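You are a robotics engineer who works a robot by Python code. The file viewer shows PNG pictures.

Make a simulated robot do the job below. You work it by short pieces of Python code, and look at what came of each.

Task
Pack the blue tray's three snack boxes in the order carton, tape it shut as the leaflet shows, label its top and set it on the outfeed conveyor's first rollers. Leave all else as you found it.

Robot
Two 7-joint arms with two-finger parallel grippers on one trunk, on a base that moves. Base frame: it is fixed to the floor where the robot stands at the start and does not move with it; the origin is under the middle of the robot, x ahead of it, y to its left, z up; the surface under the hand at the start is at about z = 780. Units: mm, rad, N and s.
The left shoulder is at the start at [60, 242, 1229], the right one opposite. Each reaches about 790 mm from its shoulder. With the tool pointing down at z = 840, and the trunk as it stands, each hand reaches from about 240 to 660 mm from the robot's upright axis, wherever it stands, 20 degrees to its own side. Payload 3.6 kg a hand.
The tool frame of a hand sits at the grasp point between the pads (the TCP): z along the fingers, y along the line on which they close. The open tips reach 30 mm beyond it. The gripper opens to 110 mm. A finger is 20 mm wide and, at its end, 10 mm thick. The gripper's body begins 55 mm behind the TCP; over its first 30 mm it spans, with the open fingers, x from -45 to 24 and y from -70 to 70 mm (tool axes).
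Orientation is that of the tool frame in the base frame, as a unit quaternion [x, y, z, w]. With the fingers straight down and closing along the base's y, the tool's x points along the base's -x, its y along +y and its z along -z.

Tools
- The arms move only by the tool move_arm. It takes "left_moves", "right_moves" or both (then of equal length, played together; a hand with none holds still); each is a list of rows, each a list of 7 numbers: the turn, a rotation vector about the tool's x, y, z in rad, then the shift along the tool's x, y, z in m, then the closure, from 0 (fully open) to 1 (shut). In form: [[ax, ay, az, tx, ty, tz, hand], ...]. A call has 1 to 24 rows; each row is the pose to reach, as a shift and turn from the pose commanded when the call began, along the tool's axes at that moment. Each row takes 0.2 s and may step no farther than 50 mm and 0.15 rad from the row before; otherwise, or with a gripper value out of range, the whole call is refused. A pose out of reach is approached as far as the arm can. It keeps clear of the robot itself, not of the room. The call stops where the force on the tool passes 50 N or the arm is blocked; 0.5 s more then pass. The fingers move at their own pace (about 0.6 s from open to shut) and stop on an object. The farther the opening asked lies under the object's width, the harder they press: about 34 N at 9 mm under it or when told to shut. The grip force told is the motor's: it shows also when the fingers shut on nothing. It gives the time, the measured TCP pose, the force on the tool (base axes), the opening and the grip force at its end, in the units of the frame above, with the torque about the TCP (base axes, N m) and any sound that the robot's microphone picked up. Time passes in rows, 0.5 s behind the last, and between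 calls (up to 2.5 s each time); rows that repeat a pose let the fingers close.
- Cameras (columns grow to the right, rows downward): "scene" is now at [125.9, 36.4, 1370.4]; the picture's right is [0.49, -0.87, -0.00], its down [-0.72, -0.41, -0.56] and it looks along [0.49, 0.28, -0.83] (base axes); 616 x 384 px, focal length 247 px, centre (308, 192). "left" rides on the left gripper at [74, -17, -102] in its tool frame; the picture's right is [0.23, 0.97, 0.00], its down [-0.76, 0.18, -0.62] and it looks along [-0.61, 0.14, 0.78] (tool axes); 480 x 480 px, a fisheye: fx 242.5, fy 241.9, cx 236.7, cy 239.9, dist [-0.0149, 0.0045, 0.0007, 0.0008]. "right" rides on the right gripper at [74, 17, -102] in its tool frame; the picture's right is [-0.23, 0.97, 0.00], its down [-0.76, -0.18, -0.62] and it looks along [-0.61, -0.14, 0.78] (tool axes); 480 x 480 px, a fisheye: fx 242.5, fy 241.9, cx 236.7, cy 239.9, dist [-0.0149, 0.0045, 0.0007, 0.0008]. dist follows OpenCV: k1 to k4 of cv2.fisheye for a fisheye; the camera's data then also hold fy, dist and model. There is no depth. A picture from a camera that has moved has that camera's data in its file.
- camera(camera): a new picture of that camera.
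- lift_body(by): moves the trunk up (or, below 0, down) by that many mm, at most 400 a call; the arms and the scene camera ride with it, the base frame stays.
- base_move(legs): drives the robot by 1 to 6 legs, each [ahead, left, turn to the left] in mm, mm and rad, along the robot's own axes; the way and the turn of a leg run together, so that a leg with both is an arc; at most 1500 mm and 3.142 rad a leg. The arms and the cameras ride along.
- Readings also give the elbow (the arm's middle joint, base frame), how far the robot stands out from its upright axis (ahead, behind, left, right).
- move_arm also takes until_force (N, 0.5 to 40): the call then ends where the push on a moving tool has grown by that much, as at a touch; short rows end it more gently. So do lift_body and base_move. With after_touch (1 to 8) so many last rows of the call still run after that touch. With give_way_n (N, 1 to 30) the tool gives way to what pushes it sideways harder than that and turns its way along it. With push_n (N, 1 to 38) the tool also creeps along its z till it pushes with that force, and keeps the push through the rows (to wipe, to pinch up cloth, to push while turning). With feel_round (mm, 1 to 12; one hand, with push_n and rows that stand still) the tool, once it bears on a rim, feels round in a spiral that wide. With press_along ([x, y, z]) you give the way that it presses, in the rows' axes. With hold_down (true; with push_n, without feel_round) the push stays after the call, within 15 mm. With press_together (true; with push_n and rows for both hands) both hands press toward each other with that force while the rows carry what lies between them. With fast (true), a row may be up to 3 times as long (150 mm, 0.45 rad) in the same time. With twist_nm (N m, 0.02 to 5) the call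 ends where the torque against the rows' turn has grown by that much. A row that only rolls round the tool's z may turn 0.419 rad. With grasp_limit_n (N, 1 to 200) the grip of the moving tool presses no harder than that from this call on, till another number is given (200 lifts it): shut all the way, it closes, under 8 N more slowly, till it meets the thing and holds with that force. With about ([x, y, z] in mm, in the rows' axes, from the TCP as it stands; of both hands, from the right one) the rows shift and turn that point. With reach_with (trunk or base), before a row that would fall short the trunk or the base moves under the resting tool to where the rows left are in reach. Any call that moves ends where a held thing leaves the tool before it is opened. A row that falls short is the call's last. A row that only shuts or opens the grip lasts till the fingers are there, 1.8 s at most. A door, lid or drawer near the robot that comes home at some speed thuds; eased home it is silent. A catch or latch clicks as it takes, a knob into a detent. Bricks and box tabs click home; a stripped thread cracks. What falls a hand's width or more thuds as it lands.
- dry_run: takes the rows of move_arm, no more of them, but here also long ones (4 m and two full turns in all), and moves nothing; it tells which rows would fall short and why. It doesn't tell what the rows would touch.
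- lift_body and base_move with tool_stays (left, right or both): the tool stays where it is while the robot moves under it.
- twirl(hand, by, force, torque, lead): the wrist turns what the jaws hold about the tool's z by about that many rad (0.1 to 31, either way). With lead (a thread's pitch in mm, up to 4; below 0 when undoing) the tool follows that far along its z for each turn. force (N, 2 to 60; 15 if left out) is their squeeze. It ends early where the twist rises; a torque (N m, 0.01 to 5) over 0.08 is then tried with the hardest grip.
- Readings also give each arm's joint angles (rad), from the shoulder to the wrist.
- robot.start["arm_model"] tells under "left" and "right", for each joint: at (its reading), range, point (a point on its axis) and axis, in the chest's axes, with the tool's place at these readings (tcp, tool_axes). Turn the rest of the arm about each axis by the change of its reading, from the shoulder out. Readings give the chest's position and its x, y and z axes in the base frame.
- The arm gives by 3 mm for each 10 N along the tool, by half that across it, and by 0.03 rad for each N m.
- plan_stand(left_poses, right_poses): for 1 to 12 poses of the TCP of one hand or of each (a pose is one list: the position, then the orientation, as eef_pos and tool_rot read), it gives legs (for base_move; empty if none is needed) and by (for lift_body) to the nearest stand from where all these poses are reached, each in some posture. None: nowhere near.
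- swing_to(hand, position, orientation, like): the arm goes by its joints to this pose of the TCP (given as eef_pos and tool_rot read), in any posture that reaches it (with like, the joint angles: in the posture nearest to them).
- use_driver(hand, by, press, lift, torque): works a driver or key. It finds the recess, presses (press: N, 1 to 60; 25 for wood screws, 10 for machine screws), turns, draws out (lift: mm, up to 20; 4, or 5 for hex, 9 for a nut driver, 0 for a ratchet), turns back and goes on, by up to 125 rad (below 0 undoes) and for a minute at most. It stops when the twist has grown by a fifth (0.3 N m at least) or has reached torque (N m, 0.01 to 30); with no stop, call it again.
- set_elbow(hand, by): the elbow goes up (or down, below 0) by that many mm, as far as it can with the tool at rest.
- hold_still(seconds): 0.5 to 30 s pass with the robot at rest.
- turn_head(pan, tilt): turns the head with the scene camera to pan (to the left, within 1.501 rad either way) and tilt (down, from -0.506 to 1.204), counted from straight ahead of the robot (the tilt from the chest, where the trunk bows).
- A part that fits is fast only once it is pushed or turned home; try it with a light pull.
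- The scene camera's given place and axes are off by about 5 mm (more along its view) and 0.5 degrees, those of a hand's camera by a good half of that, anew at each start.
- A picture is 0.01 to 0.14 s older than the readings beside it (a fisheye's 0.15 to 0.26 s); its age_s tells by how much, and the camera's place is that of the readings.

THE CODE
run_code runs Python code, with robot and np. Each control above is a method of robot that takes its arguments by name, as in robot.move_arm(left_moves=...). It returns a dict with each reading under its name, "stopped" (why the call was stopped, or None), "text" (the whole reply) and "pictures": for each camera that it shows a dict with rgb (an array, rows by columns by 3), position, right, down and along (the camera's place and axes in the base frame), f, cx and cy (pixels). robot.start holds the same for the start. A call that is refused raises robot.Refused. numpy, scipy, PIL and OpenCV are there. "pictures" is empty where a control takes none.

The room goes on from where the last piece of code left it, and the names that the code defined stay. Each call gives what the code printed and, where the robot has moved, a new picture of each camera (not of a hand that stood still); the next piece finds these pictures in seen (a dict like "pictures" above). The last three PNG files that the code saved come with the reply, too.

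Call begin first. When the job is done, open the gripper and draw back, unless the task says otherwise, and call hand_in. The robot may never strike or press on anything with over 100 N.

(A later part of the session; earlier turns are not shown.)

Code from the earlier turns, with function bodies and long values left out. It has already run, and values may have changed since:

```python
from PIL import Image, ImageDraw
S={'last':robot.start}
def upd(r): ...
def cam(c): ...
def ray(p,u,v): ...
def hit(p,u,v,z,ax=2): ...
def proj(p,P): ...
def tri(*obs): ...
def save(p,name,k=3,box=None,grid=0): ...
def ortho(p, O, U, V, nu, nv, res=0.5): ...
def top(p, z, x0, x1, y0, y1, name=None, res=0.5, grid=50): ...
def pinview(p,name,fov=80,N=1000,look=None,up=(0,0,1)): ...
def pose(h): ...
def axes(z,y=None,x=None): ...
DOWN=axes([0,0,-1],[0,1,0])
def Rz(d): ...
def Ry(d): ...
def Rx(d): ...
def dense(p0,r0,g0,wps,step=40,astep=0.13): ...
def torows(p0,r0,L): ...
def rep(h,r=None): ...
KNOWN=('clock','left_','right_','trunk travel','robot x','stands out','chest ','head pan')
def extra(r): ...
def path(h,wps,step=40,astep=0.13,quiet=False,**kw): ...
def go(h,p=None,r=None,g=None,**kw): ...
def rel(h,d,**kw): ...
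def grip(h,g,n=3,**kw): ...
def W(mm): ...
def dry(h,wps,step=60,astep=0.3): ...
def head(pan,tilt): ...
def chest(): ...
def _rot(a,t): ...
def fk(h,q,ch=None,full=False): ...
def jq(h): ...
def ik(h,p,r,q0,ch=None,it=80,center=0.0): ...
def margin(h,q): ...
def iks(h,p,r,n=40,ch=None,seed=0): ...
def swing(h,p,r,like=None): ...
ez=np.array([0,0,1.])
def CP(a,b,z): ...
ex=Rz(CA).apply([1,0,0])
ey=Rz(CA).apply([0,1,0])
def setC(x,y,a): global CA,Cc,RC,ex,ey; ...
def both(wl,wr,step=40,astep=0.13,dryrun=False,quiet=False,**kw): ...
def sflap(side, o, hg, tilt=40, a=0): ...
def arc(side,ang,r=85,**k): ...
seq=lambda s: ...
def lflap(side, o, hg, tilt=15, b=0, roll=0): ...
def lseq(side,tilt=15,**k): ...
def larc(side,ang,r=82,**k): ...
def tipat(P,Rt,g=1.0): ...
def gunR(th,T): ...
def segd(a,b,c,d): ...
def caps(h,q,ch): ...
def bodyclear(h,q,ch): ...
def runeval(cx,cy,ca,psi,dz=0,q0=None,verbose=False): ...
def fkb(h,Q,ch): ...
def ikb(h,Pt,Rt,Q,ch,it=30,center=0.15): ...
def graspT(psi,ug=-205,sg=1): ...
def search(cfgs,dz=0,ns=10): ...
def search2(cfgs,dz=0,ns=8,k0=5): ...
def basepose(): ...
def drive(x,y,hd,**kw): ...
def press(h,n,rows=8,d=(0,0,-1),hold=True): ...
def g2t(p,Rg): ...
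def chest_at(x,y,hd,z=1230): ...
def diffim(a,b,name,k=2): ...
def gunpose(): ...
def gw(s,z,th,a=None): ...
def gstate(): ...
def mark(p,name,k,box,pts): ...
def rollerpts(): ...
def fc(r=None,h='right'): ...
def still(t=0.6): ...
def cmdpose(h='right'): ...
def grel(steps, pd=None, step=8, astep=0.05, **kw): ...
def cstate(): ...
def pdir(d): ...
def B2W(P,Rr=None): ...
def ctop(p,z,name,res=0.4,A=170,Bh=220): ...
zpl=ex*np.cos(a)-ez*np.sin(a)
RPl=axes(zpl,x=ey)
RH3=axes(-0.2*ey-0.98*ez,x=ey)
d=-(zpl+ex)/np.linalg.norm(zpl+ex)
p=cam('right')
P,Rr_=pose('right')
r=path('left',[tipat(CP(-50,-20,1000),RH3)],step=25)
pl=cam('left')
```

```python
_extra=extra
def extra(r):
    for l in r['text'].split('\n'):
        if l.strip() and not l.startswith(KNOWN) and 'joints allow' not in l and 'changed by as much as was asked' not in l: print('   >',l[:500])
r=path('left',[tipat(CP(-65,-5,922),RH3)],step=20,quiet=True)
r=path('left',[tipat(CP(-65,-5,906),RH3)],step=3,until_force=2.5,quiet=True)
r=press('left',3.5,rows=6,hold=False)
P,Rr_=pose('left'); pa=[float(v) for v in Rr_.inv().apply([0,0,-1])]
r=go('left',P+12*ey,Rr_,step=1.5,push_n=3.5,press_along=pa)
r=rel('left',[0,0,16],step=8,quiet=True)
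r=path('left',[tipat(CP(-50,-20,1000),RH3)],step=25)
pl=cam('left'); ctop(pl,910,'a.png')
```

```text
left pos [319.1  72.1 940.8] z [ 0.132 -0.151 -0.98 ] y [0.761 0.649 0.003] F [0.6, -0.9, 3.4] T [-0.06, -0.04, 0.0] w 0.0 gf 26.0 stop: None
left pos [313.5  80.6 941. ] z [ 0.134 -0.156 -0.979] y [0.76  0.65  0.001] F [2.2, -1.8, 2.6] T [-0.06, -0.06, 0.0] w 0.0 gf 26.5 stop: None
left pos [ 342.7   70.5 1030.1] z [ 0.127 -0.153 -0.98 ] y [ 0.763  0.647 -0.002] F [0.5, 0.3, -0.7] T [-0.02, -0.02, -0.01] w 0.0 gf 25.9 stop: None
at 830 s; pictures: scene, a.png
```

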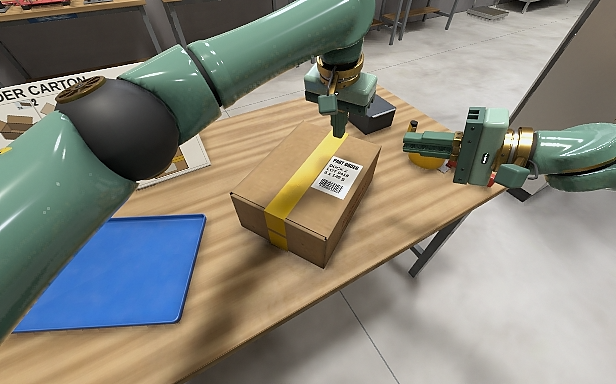

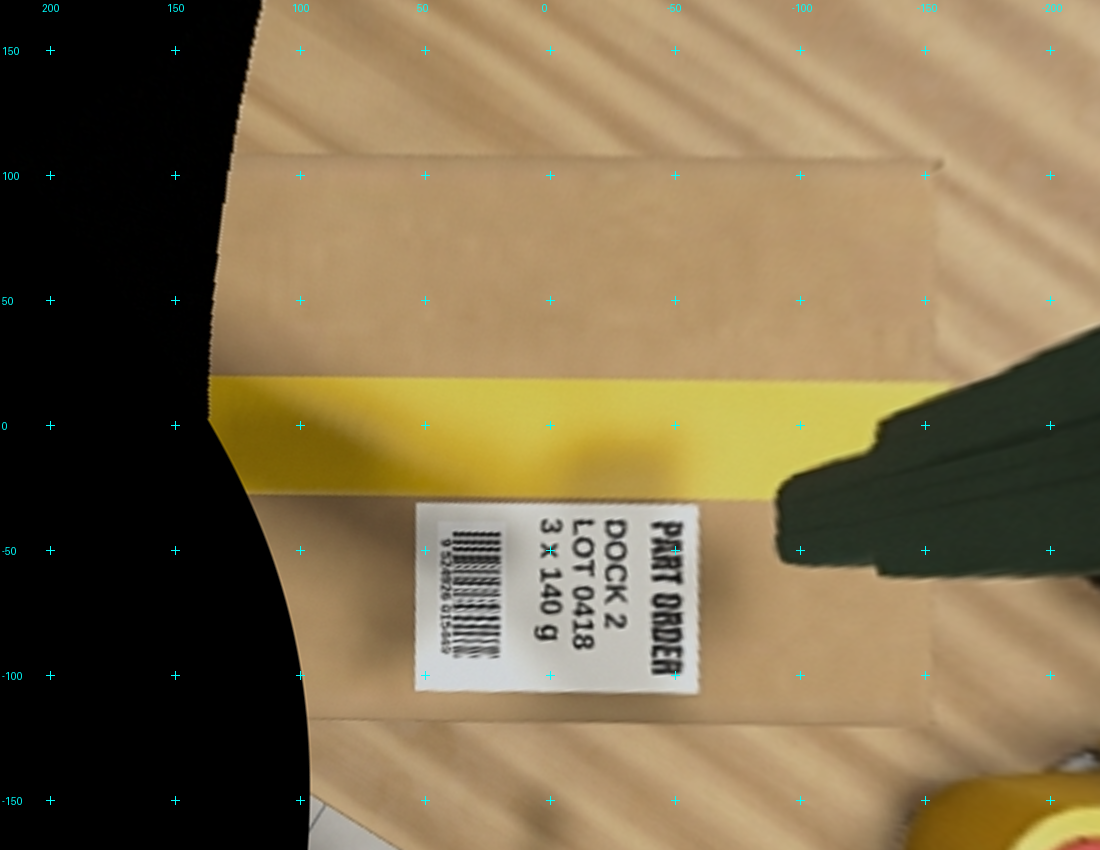

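```python
r=path('left',[B2W([430,260,1080],DOWN)])
r=upd(robot.lift_body(by=70)); extra(r); print(S['last']['chest position'])
r=drive(-400,100,-40)
P,Rr_=B2W([430,-260,1100],DOWN)
q,e=ik('right',P,Rr_,[1.578,1.027,-1.239,1.891,2.43,-2.29,1.693],center=0.2); print(q,e,jq('right'))
try: swing('right',P,Rr_,q)
except robot.Refused as x_: print(x_)
p=head(-0.8,0.45); save(p,'a.png',2.5); V1=p
```

```text
left pos [ 294.2  469.8 1078. ] z [ 0.003 -0.006 -1.   ] y [ 0.25   0.968 -0.005] F [-0.1, 0.3, -0.3] T [0.0, -0.01, -0.03] w 0.0 gf 26.7 stop: None
[-146.6, 314.5, 1226.4]
base [-402.6     94.3     -0.694] None
[ 1.832  0.994 -1.537  1.998  2.409 -2.07   1.714] 0.02264052526652153 [ 2.005  1.368 -2.143  2.089 -0.148  0.284  3.011]
right pos [-238.9 -380.4 1101.4] z [ 0.001  0.002 -1.   ] y [0.641 0.767 0.002] F [0.4, -0.3, -0.3] T [0.01, -0.03, -0.01] w 7.0 gf 0.1 stop: None
[ 1.861  0.998 -1.571  2.004  2.409 -2.046  1.702]
at 846 s; pictures: scene, right, left, a.png
```

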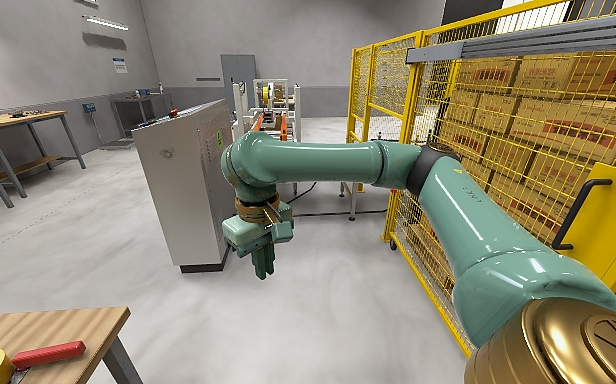

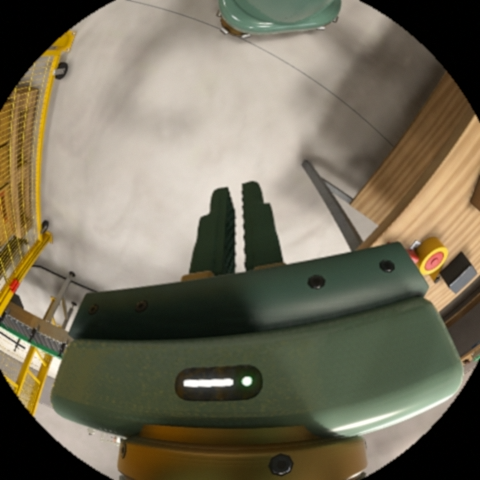

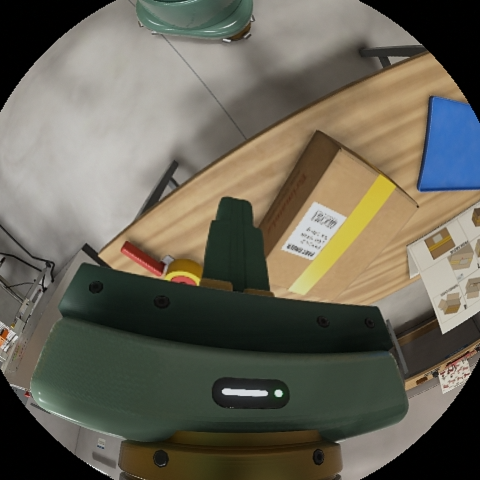

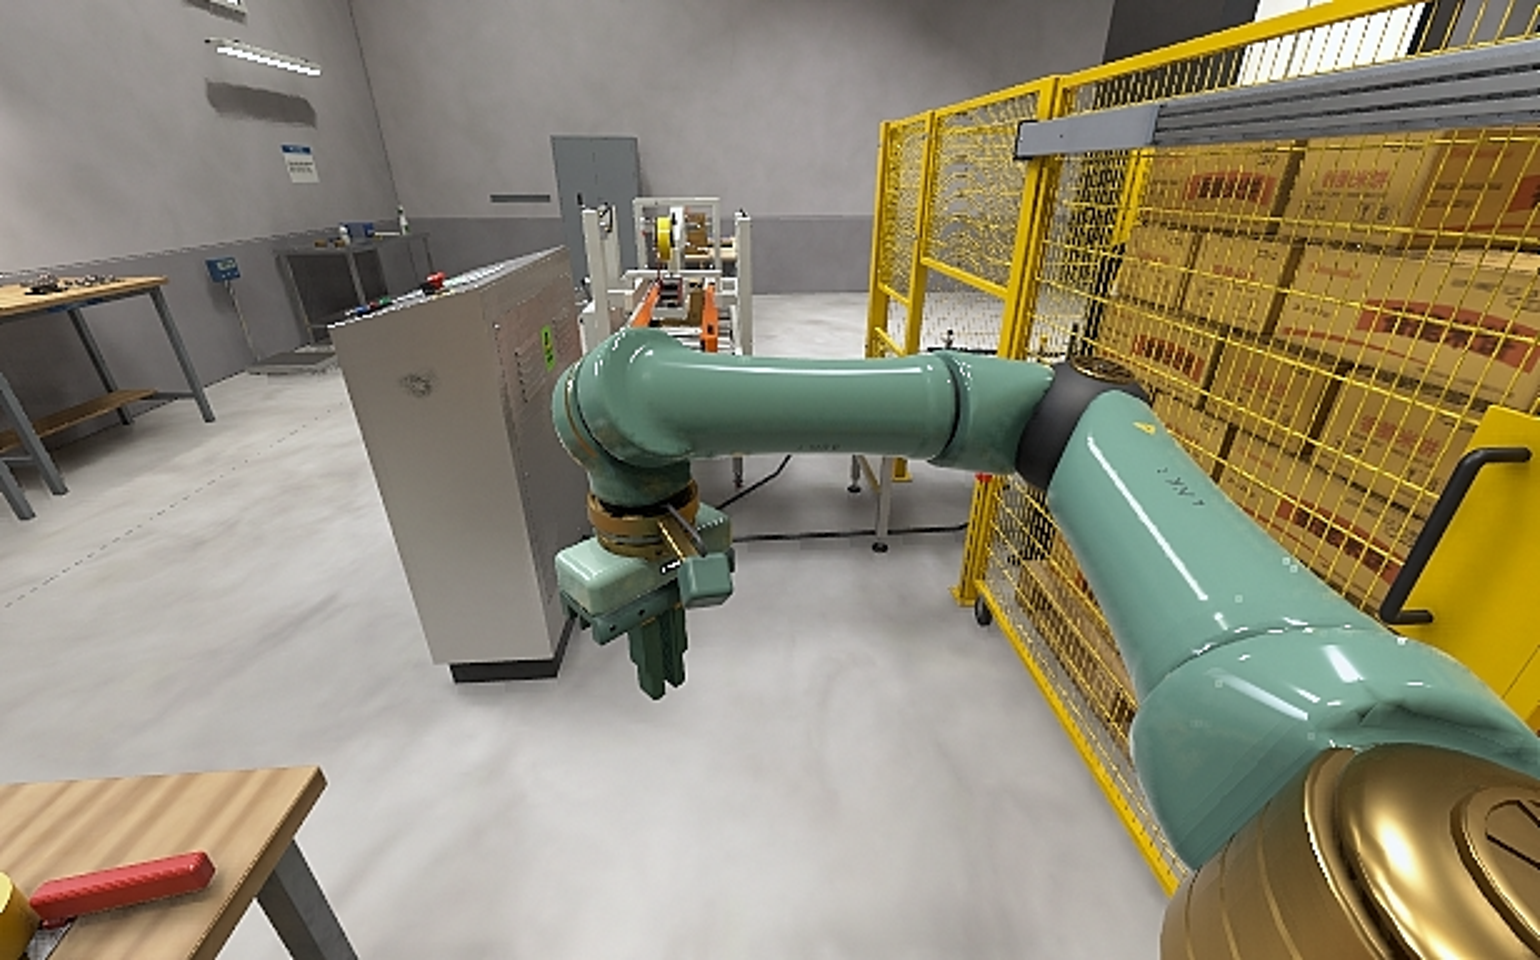

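```python
for n,(u,v) in dict(cab1=(556,678),cab2=(455,683),cab3=(575,615),post=(962,603),wheel=(982,622),fence=(1172,893),leg=(880,550),leg2=(853,490)).items(): print(n,hit(V1,u/2.5,v/2.5,0))
print('table corner',hit(V1,322/2.5,767/2.5,780))
r=drive(-450,-100,-81.4)
r=both([B2W([400,230,930],DOWN)+(1.0,)],[B2W([400,-230,930],DOWN)+(1.0,)])
print(S['last']['stands out'])
p=head(0,0.4); save(p,'a.png',3); V2=p
```

```text
cab1 [  441.654 -1463.35      0.   ]
cab2 [  747.481 -1417.843     0.   ]
cab3 [  495.041 -1773.562     0.   ]
post [ -911.649 -1954.254     0.   ]
wheel [ -960.448 -1848.18      0.   ]
fence [-1164.175  -934.242     0.   ]
leg [ -638.128 -2299.025     0.   ]
leg2 [ -548.084 -2857.675     0.   ]
table corner [ 229.119 -513.509  780.   ]
base [-445.9    -98.9     -1.416] None
left pos [-158.9 -461.3  928.9] z [ 0.  0. -1.] y [0.988 0.155 0.   ] F [0.3, -0.4, 0.7] T [-0.01, -0.01, 0.01] w 0.0 gf 26.2 stop: None
right pos [-611.2 -529.4  929.8] z [-0.002  0.001 -1.   ] y [ 0.988  0.155 -0.001] F [-0.5, 0.3, -0.2] T [0.01, 0.01, 0.02] w 0.0 gf 25.7 stop: None
[455.0, 288.0, 543.0, 541.0]
at 855 s; pictures: scene, right, left, a.png
```

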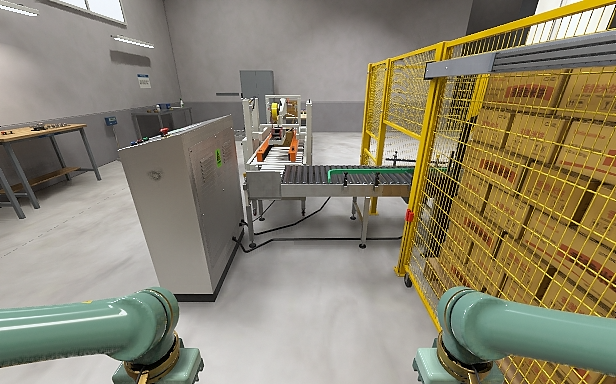

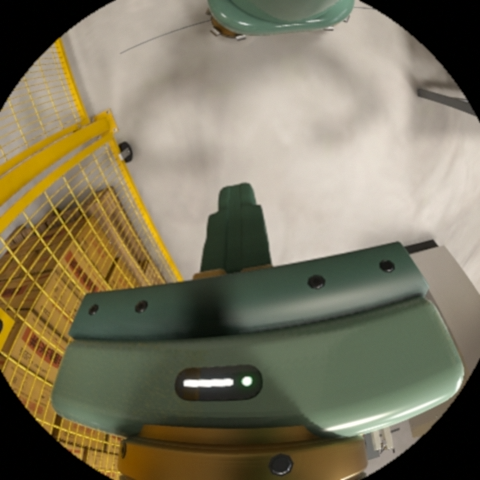

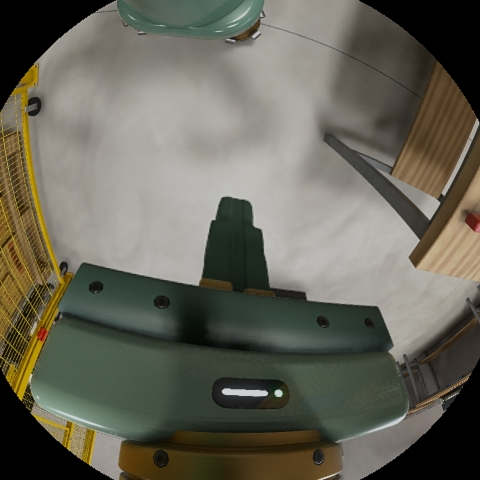

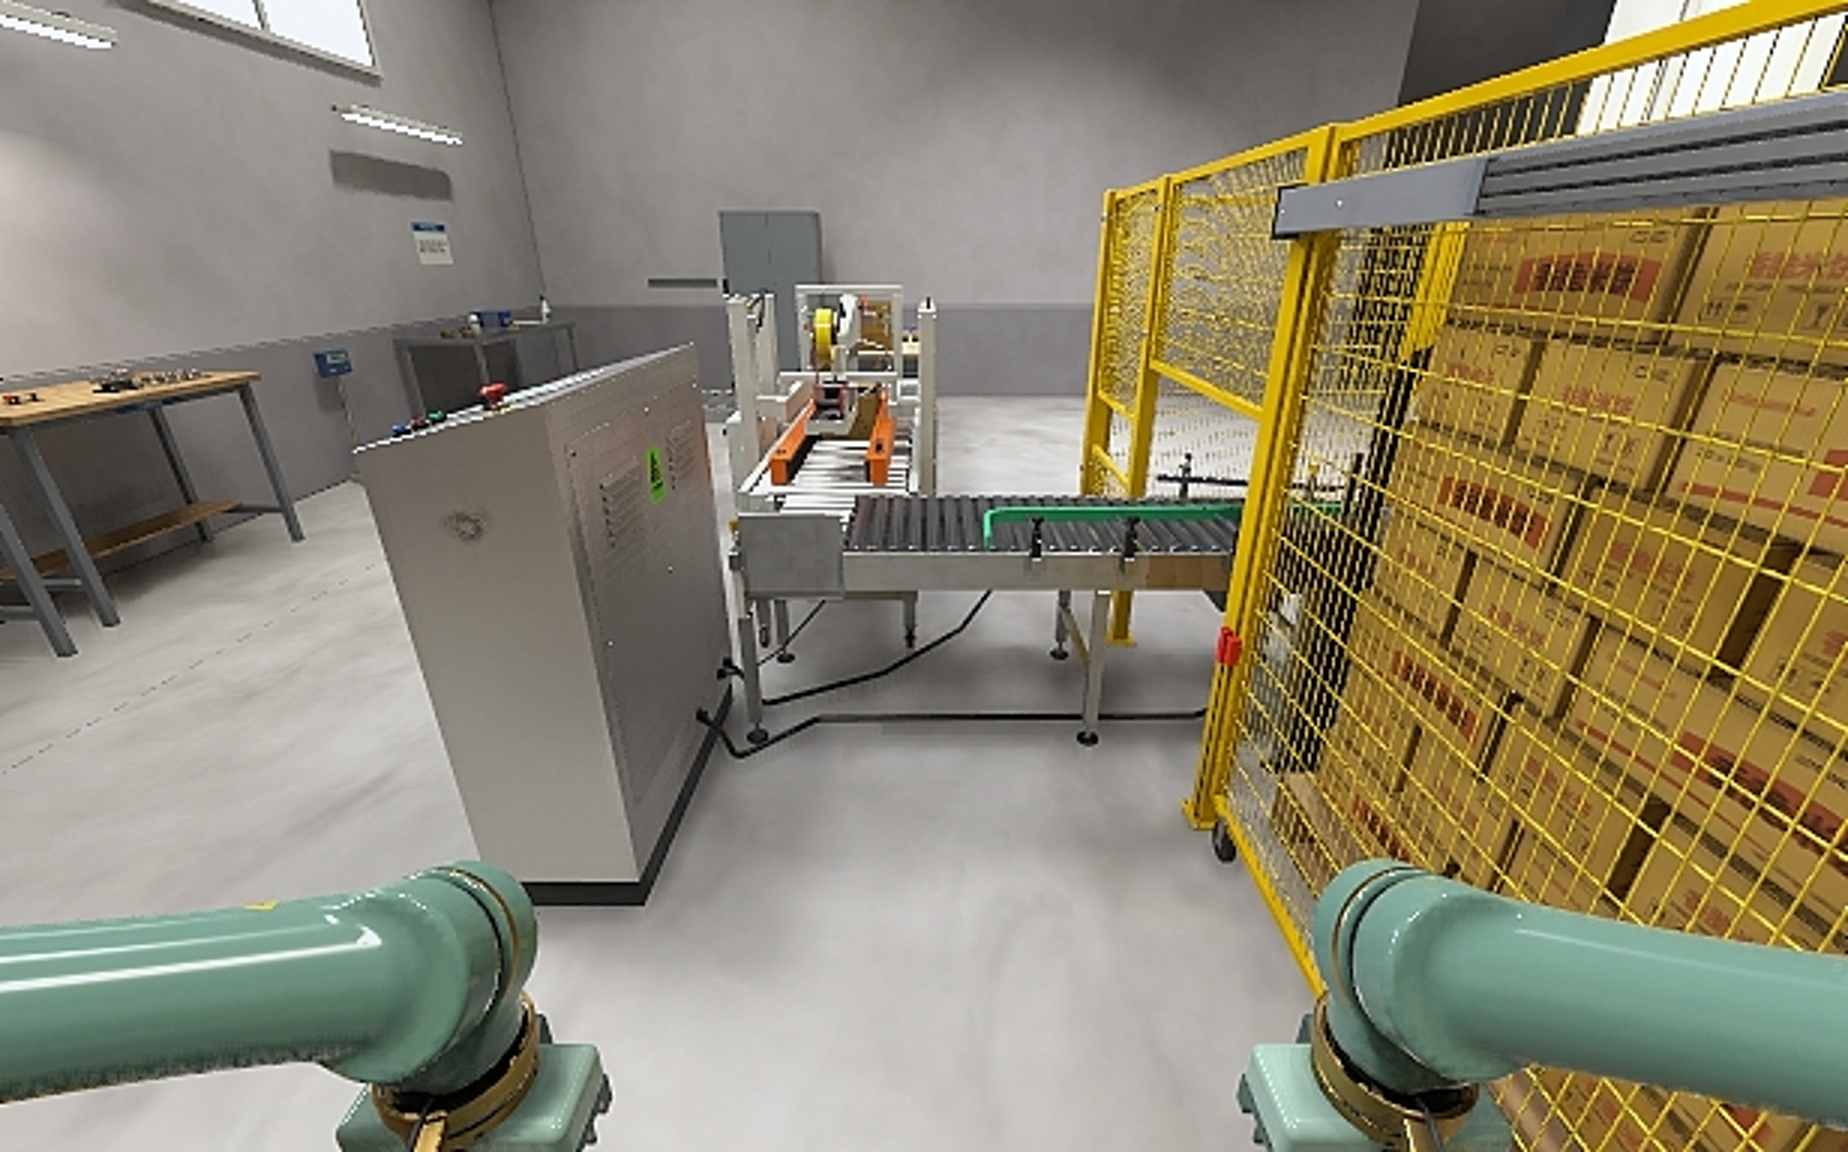

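```python
RA=8.6
def RW(X,Y,z=0): return Rz(RA).apply([X,Y,z])
def WR(P): return Rz(-RA).apply(P)
def rdrive(X,Y,hd,**kw):
    P=RW(X,Y); r=drive(P[0],P[1],hd+RA,**kw); b=basepose(); print('room',WR([b[0],b[1],0])[:2],np.degrees(b[2])-RA,S['last']['stands out']); return r
r=both([B2W([380,250,1030],DOWN)],[B2W([380,-250,1030],DOWN)],quiet=True); print(S['last']['stands out'])
r=rdrive(-490,-700,-90)
r=rdrive(-490,-1400,-90)
p=head(0,0.6); save(p,'a.png',3); V3=p
```

```text
[434.0, 288.0, 568.0, 564.0]
base [-379.2   -767.8     -1.424] None
room [-489.75  -702.463] -90.18919002662922 [436.0, 320.0, 568.0, 564.0]
base [ -277.    -1457.6      -1.424] None
room [ -491.848 -1399.79 ] -90.18919002662922 [436.0, 323.0, 568.0, 564.0]
at 877 s; pictures: scene, right, left, a.png
```

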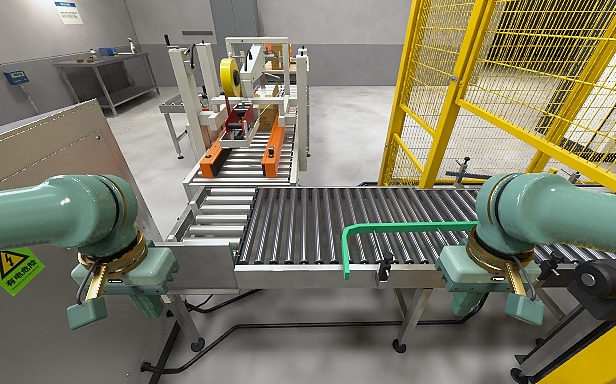

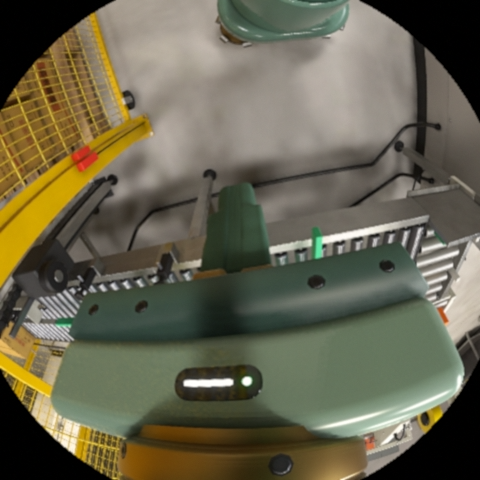

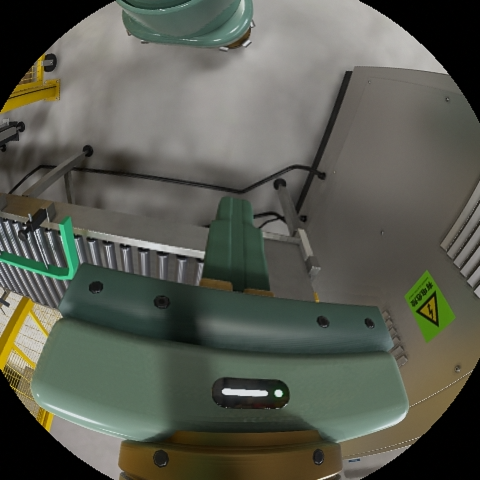

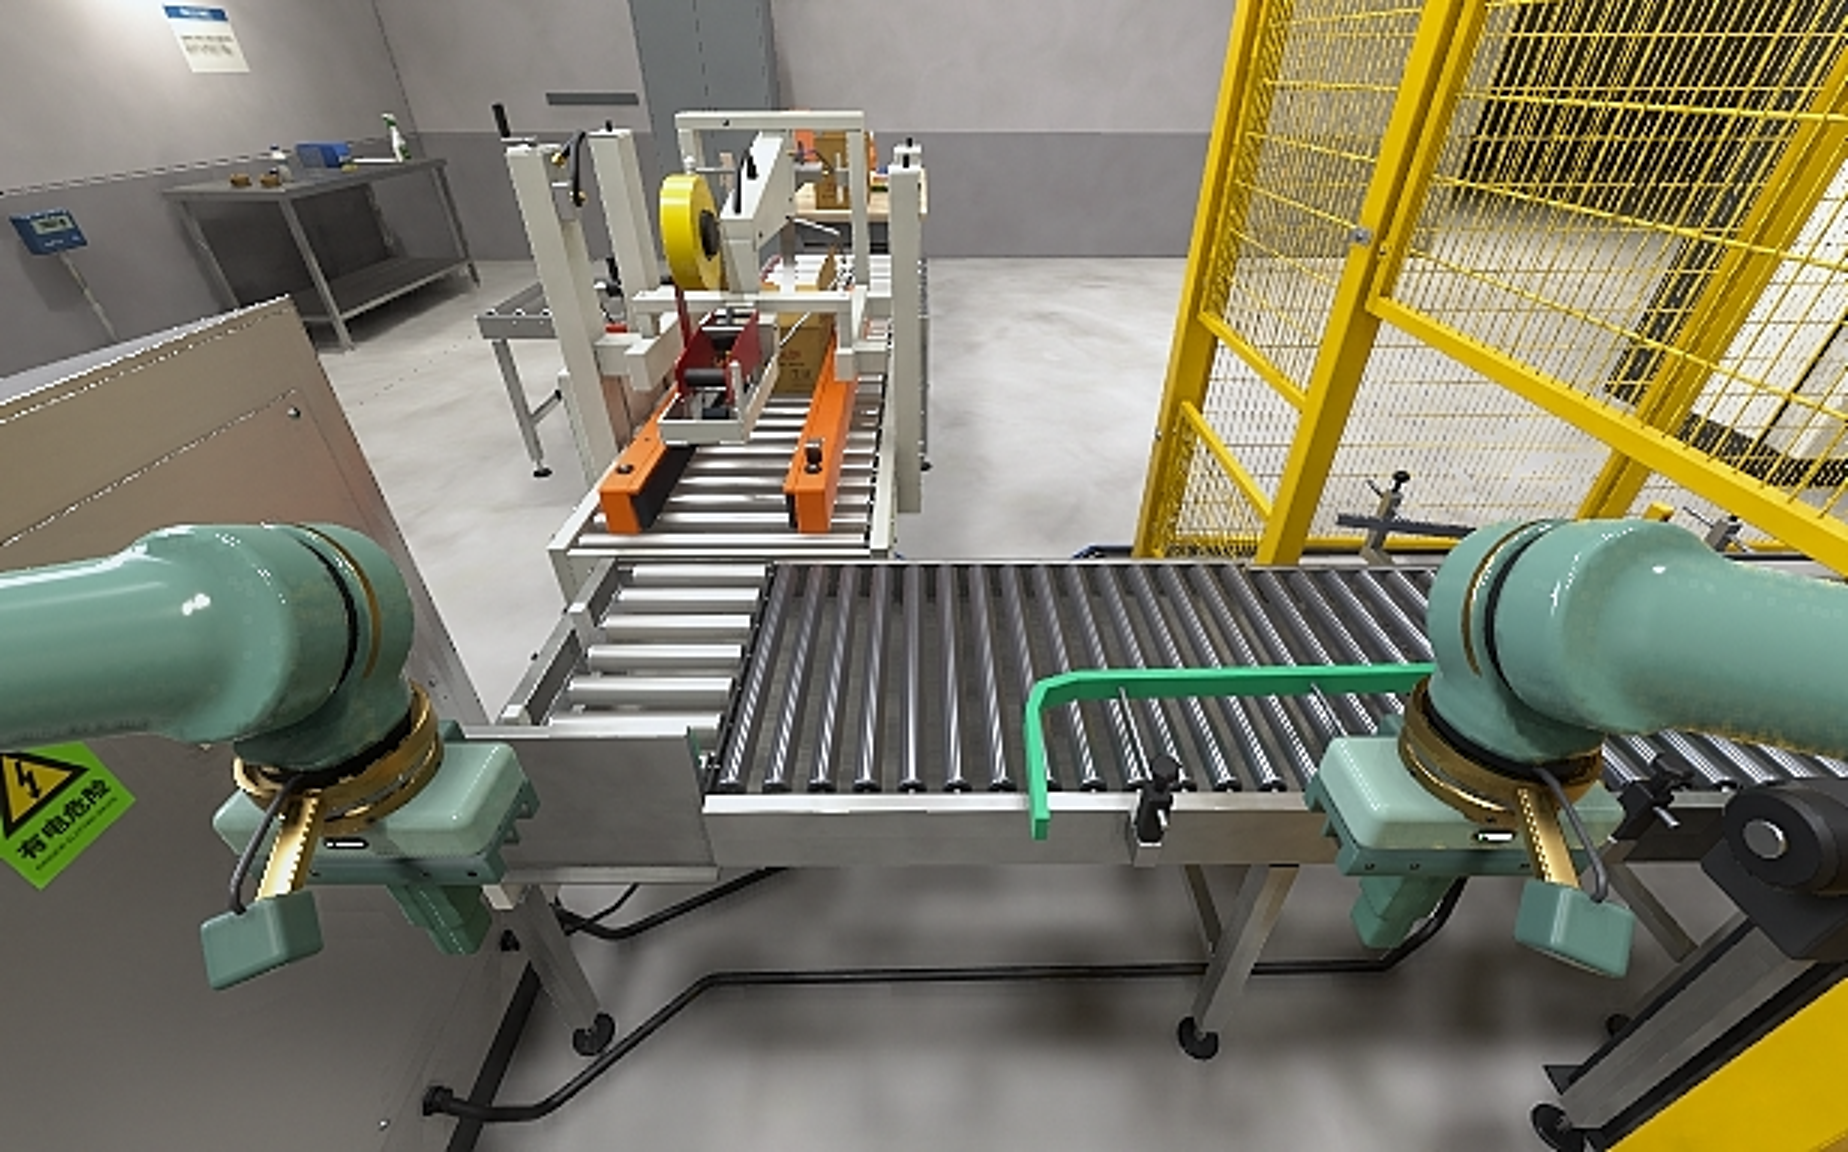

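```python
def t3(a,b):
    X,e=tri((V2,a[0]/3-.33,a[1]/3-.33),(V3,b[0]/3-.33,b[1]/3-.33)); return WR(X),e
print('frame top near-left',t3((844,557),(706,812)))
print('plate top right',t3((840,515),(689,735)))
print('rail end top',t3((989,539),(1039,820)))
print('rail bend',t3((993,512),(1046,682)))
print('far first',t3((858,498),(775,567)))
def rtop(p,z,X0,X1,Y0,Y1,name,res=1.0,grid=100):
    # up = -Y', left = +X'
    a=ortho(p,RW(X1,Y0,z),RW(-1,0),RW(0,1),X1-X0,Y1-Y0,res); im=Image.fromarray(a); d=ImageDraw.Draw(im)
    for Y in range(int(np.ceil(Y0/grid))*grid,int(Y1),grid):
        d.text((2,(Y-Y0)/res-5),str(Y),fill=(0,255,255))
        for X in range(int(np.ceil(X0/grid))*grid,int(X1),grid):
            u=(X1-X)/res; v=(Y-Y0)/res; d.line([u-4,v,u+4,v],fill=(0,255,255)); d.line([u,v-4,u,v+4],fill=(0,255,255))
    for X in range(int(np.ceil(X0/grid))*grid,int(X1),grid): d.text(((X1-X)/res-8,2),str(X),fill=(0,255,255))
    im.save(name)
r=rdrive(-430,-1750,-90)
p=head(0,0.85); save(p,'a.png',3); V4=p
```

```text
frame top near-left (array([ -222.526, -2141.19 ,   648.322]), [3.6, 3.6])
plate top right (array([ -216.648, -2157.362,   766.455]), [5.7, 5.7])
rail end top (array([ -618.619, -2062.839,   732.724]), [1.6, 1.6])
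rail bend (array([ -649.626, -2269.541,   742.196]), [2.5, 2.5])
far first (array([ -219.045, -2668.784,   659.906]), [6.3, 6.3])
base [ -163.8   -1793.3      -1.424] None
room [ -430.12  -1748.643] -90.18919002662922 [436.0, 318.0, 568.0, 564.0]
at 886 s; pictures: scene, right, left, a.png
```

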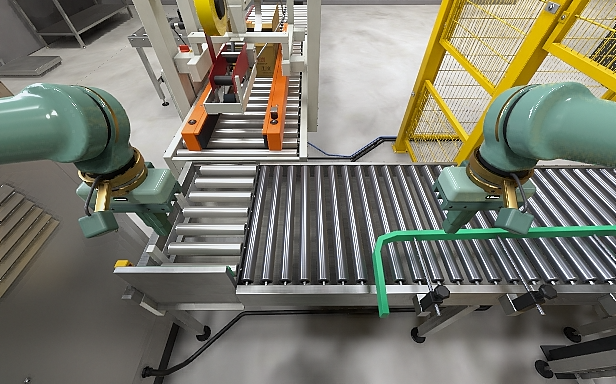

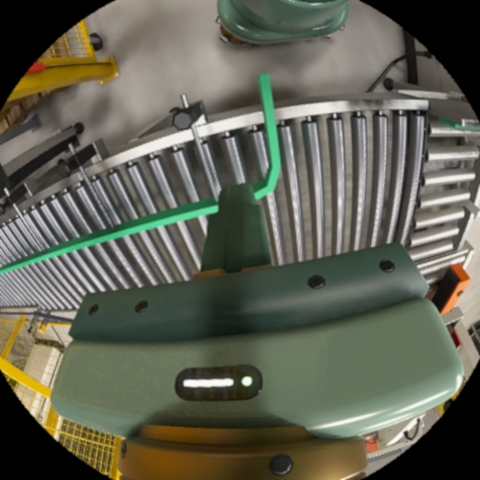

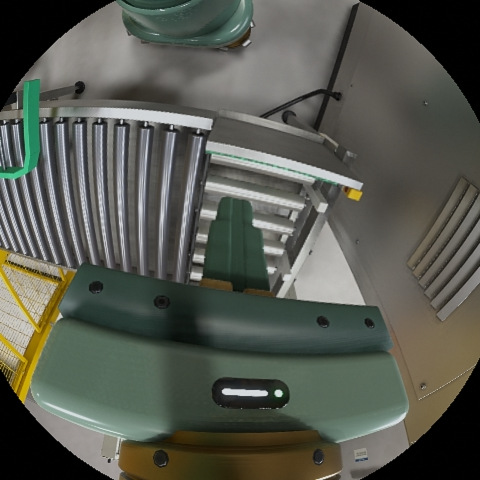

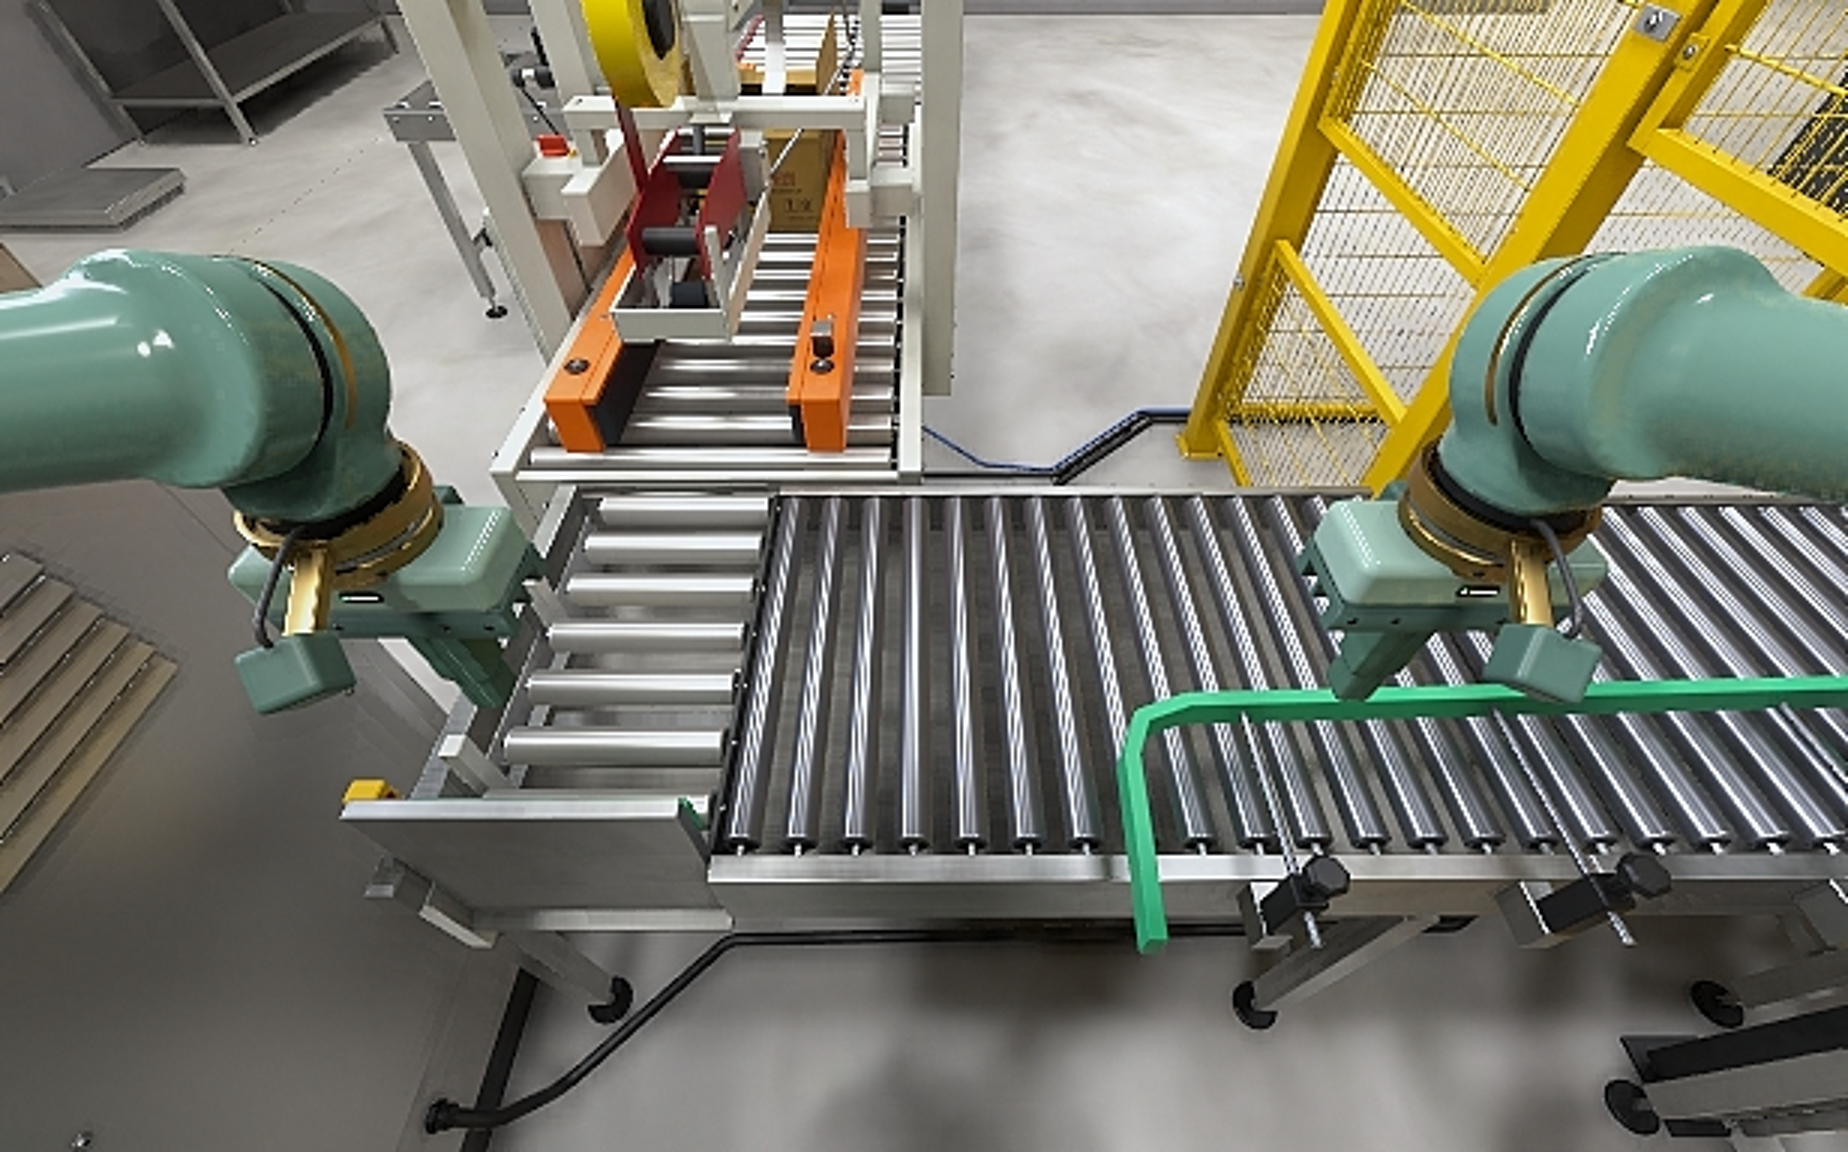

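```python
print('cab far top',t3((693,344),(289,296)))
print('sticker low',t3((660,506),(40,890)))
def t4(a,b):
    X,e=tri((V3,a[0]/3-.33,a[1]/3-.33),(V4,b[0]/3-.33,b[1]/3-.33)); return WR(X),e
print('frame',t4((706,812),(709,880)),'roller1 end',t4((729,781),(741,835)),'roller5',t4((910,781),(970,835)))
rtop(V4,655,-1000,200,-2850,-2000,'a.png',res=0.9)
r=upd(robot.lift_body(by=-150,tool_stays='both')); extra(r); print(S['last']['chest position'],S['last']['chest axes'],S['last']['stands out'])
pl=cam('left'); pr=cam('right'); b=basepose()
pinview(pr,'b.png',fov=80,N=700,look=[b[0],b[1]-150,400])
```

```text
cab far top (array([  220.827, -2419.98 ,  1194.151]), [5.4, 5.4])
sticker low (array([  184.731, -1887.825,   879.615]), [0.2, 0.2])
frame (array([ -223.217, -2145.049,   642.041]), [0.8, 0.8]) roller1 end (array([ -246.852, -2185.512,   651.355]), [1.7, 1.7]) roller5 (array([ -476.266, -2185.387,   651.029]), [0.7, 0.7])
[-151.6, -1887.2, 1077.5] [[0.1433, -0.954, -0.2632], [0.9889, 0.1486, 0.0], [0.0391, -0.2603, 0.9647]] [438.0, 318.0, 570.0, 568.0]
at 892 s; pictures: scene, a.png, b.png
```

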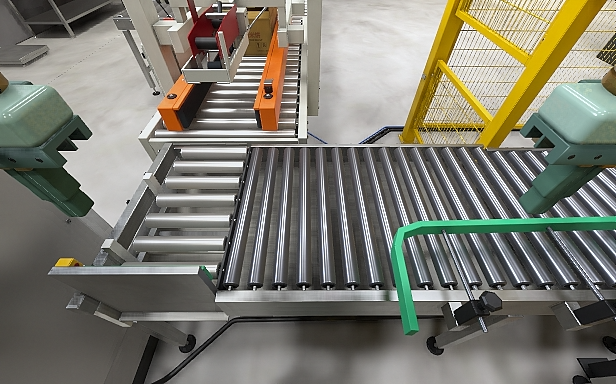

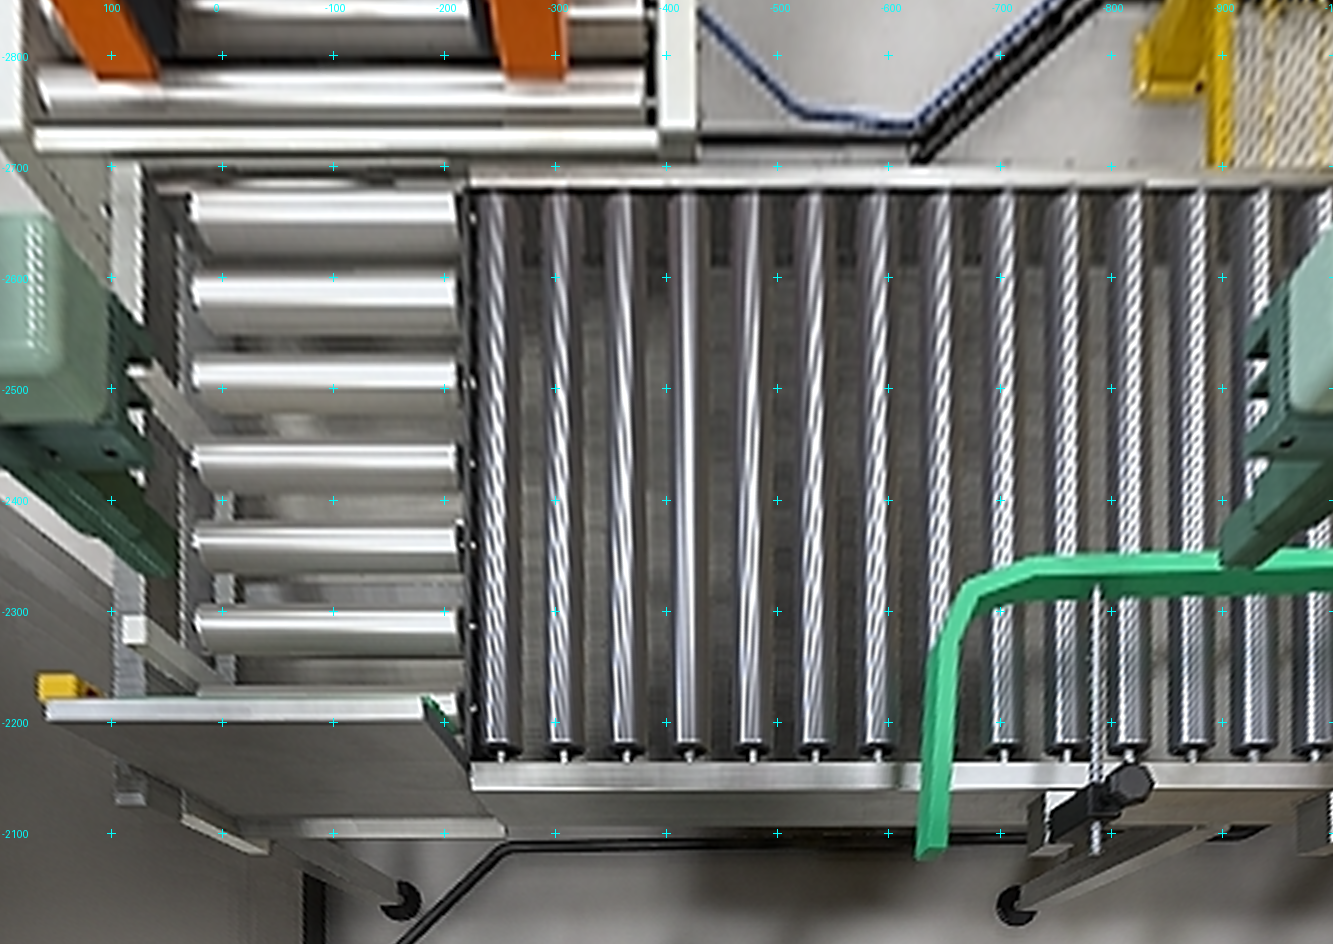

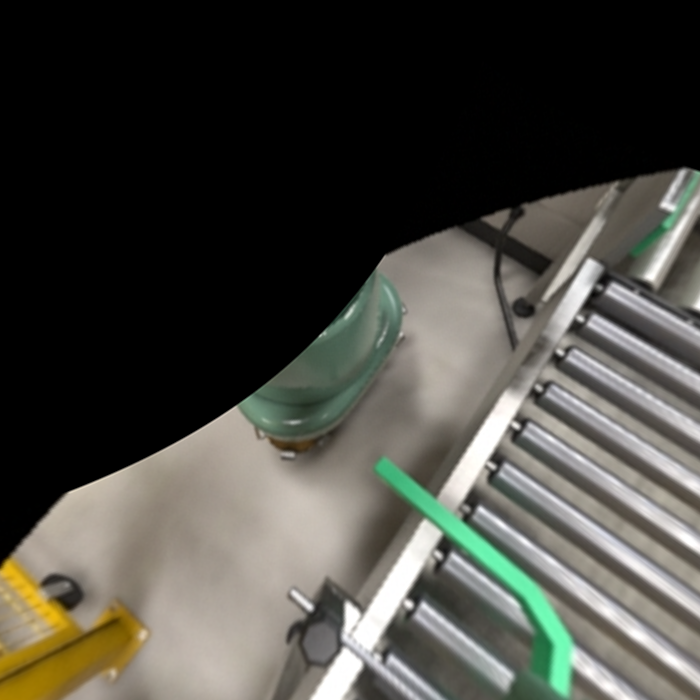

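```python
P,Rr_=B2W([400,-280,1000],Rx(20)*Ry(45)*DOWN); dry('right',[(P,Rr_)])
r=go('right',P,Rr_)
pr=cam('right'); pinview(pr,'b.png',fov=100,N=900,look=[b[0]+20,b[1]-150,550]); K1=pr
```

```text
right hand would fall short: row 1 (row 1: joint 5 at its end (1 is at the shoulder); short by 36.0 mm and 0.663 rad; another posture of the arm reaches the last pose; with reach_with the robot looks for a place from which the rows are in reach)
   > right hand out of reach, approached as far as the arm can: row 3 (row 3: joint 5 at its end (1 is at the shoulder); short by 9.0 mm and 0.175 rad)
right pos [ -363.5 -2210.9  1022.6] z [ 0.049  0.192 -0.98 ] y [0.982 0.172 0.083] F [0.1, -0.8, -0.3] T [0.0, -0.01, 0.0] w 0.0 gf 25.7 stop: None
at 896 s; pictures: scene, right, b.png
```

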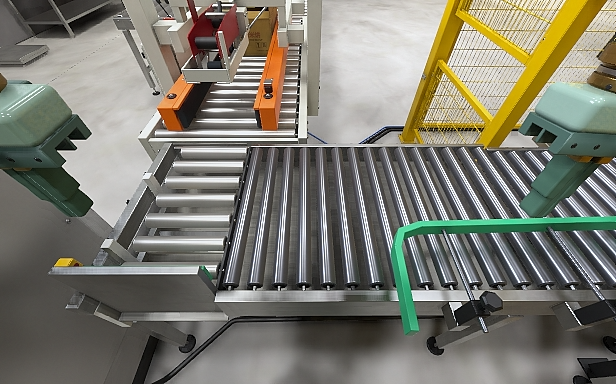

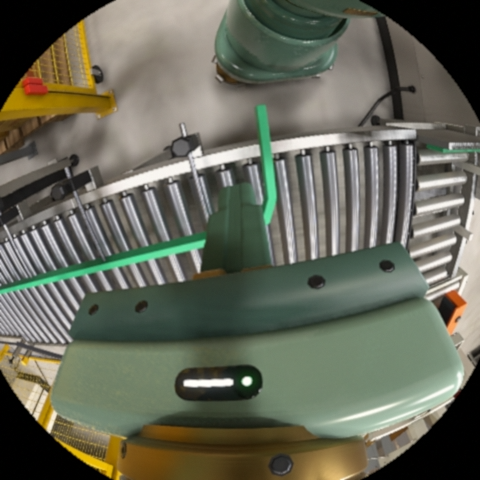

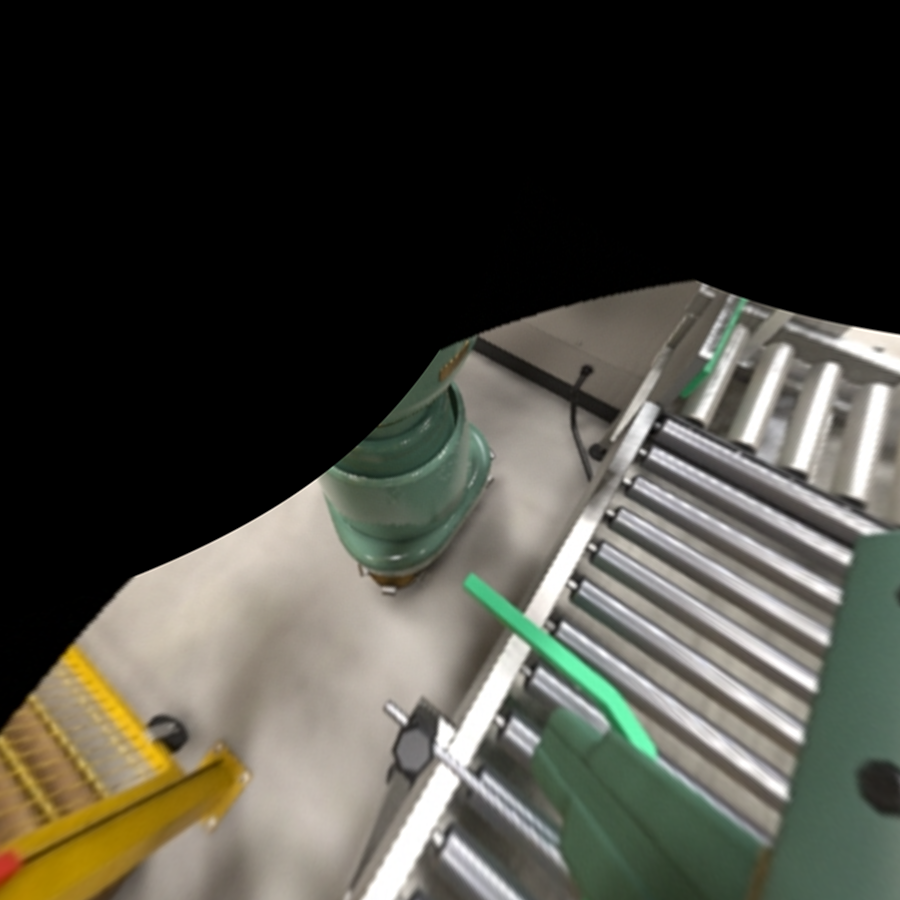

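```python
r=both([B2W([380,250,1030],DOWN)],[B2W([380,-250,1030],DOWN)],quiet=True)
r=upd(robot.lift_body(by=150,tool_stays='both')); extra(r); print(S['last']['chest position'],S['last']['stands out'])
r=rdrive(-490,-1300,-90)
r=rdrive(-490,-150,-90)
r=rdrive(-400,-150,0)
r=drive(-75,-140,30)
p=head(0,0.95); ctop(p,909.5,'a.png'); print(jq('left'),jq('right'),S['last']['chest position'])
```

```text
[-160.0, -1834.6, 1225.1] [436.0, 318.0, 566.0, 556.0]
base [ -294.4   -1356.2      -1.417] None
room [ -493.89  -1296.928] -89.78811957003765 [435.0, 281.0, 567.0, 557.0]
base [-459.7   -227.8     -1.422] None
room [-488.595 -156.497] -90.07459846760305 [436.0, 312.0, 567.0, 557.0]
base [-369.5   -208.       0.136] None
room [-396.449 -150.408] -0.8077739862208029 [436.0, 300.0, 566.0, 557.0]
base [ -75.    -142.5      0.518] None
[ 1.854  1.065 -1.777  2.222  2.152 -1.78   1.698] [ 2.255  0.956 -2.253  2.227  2.122 -1.45   1.562] [-38.4, -119.0, 1224.3]
at 923 s; pictures: scene, right, left, a.png
```

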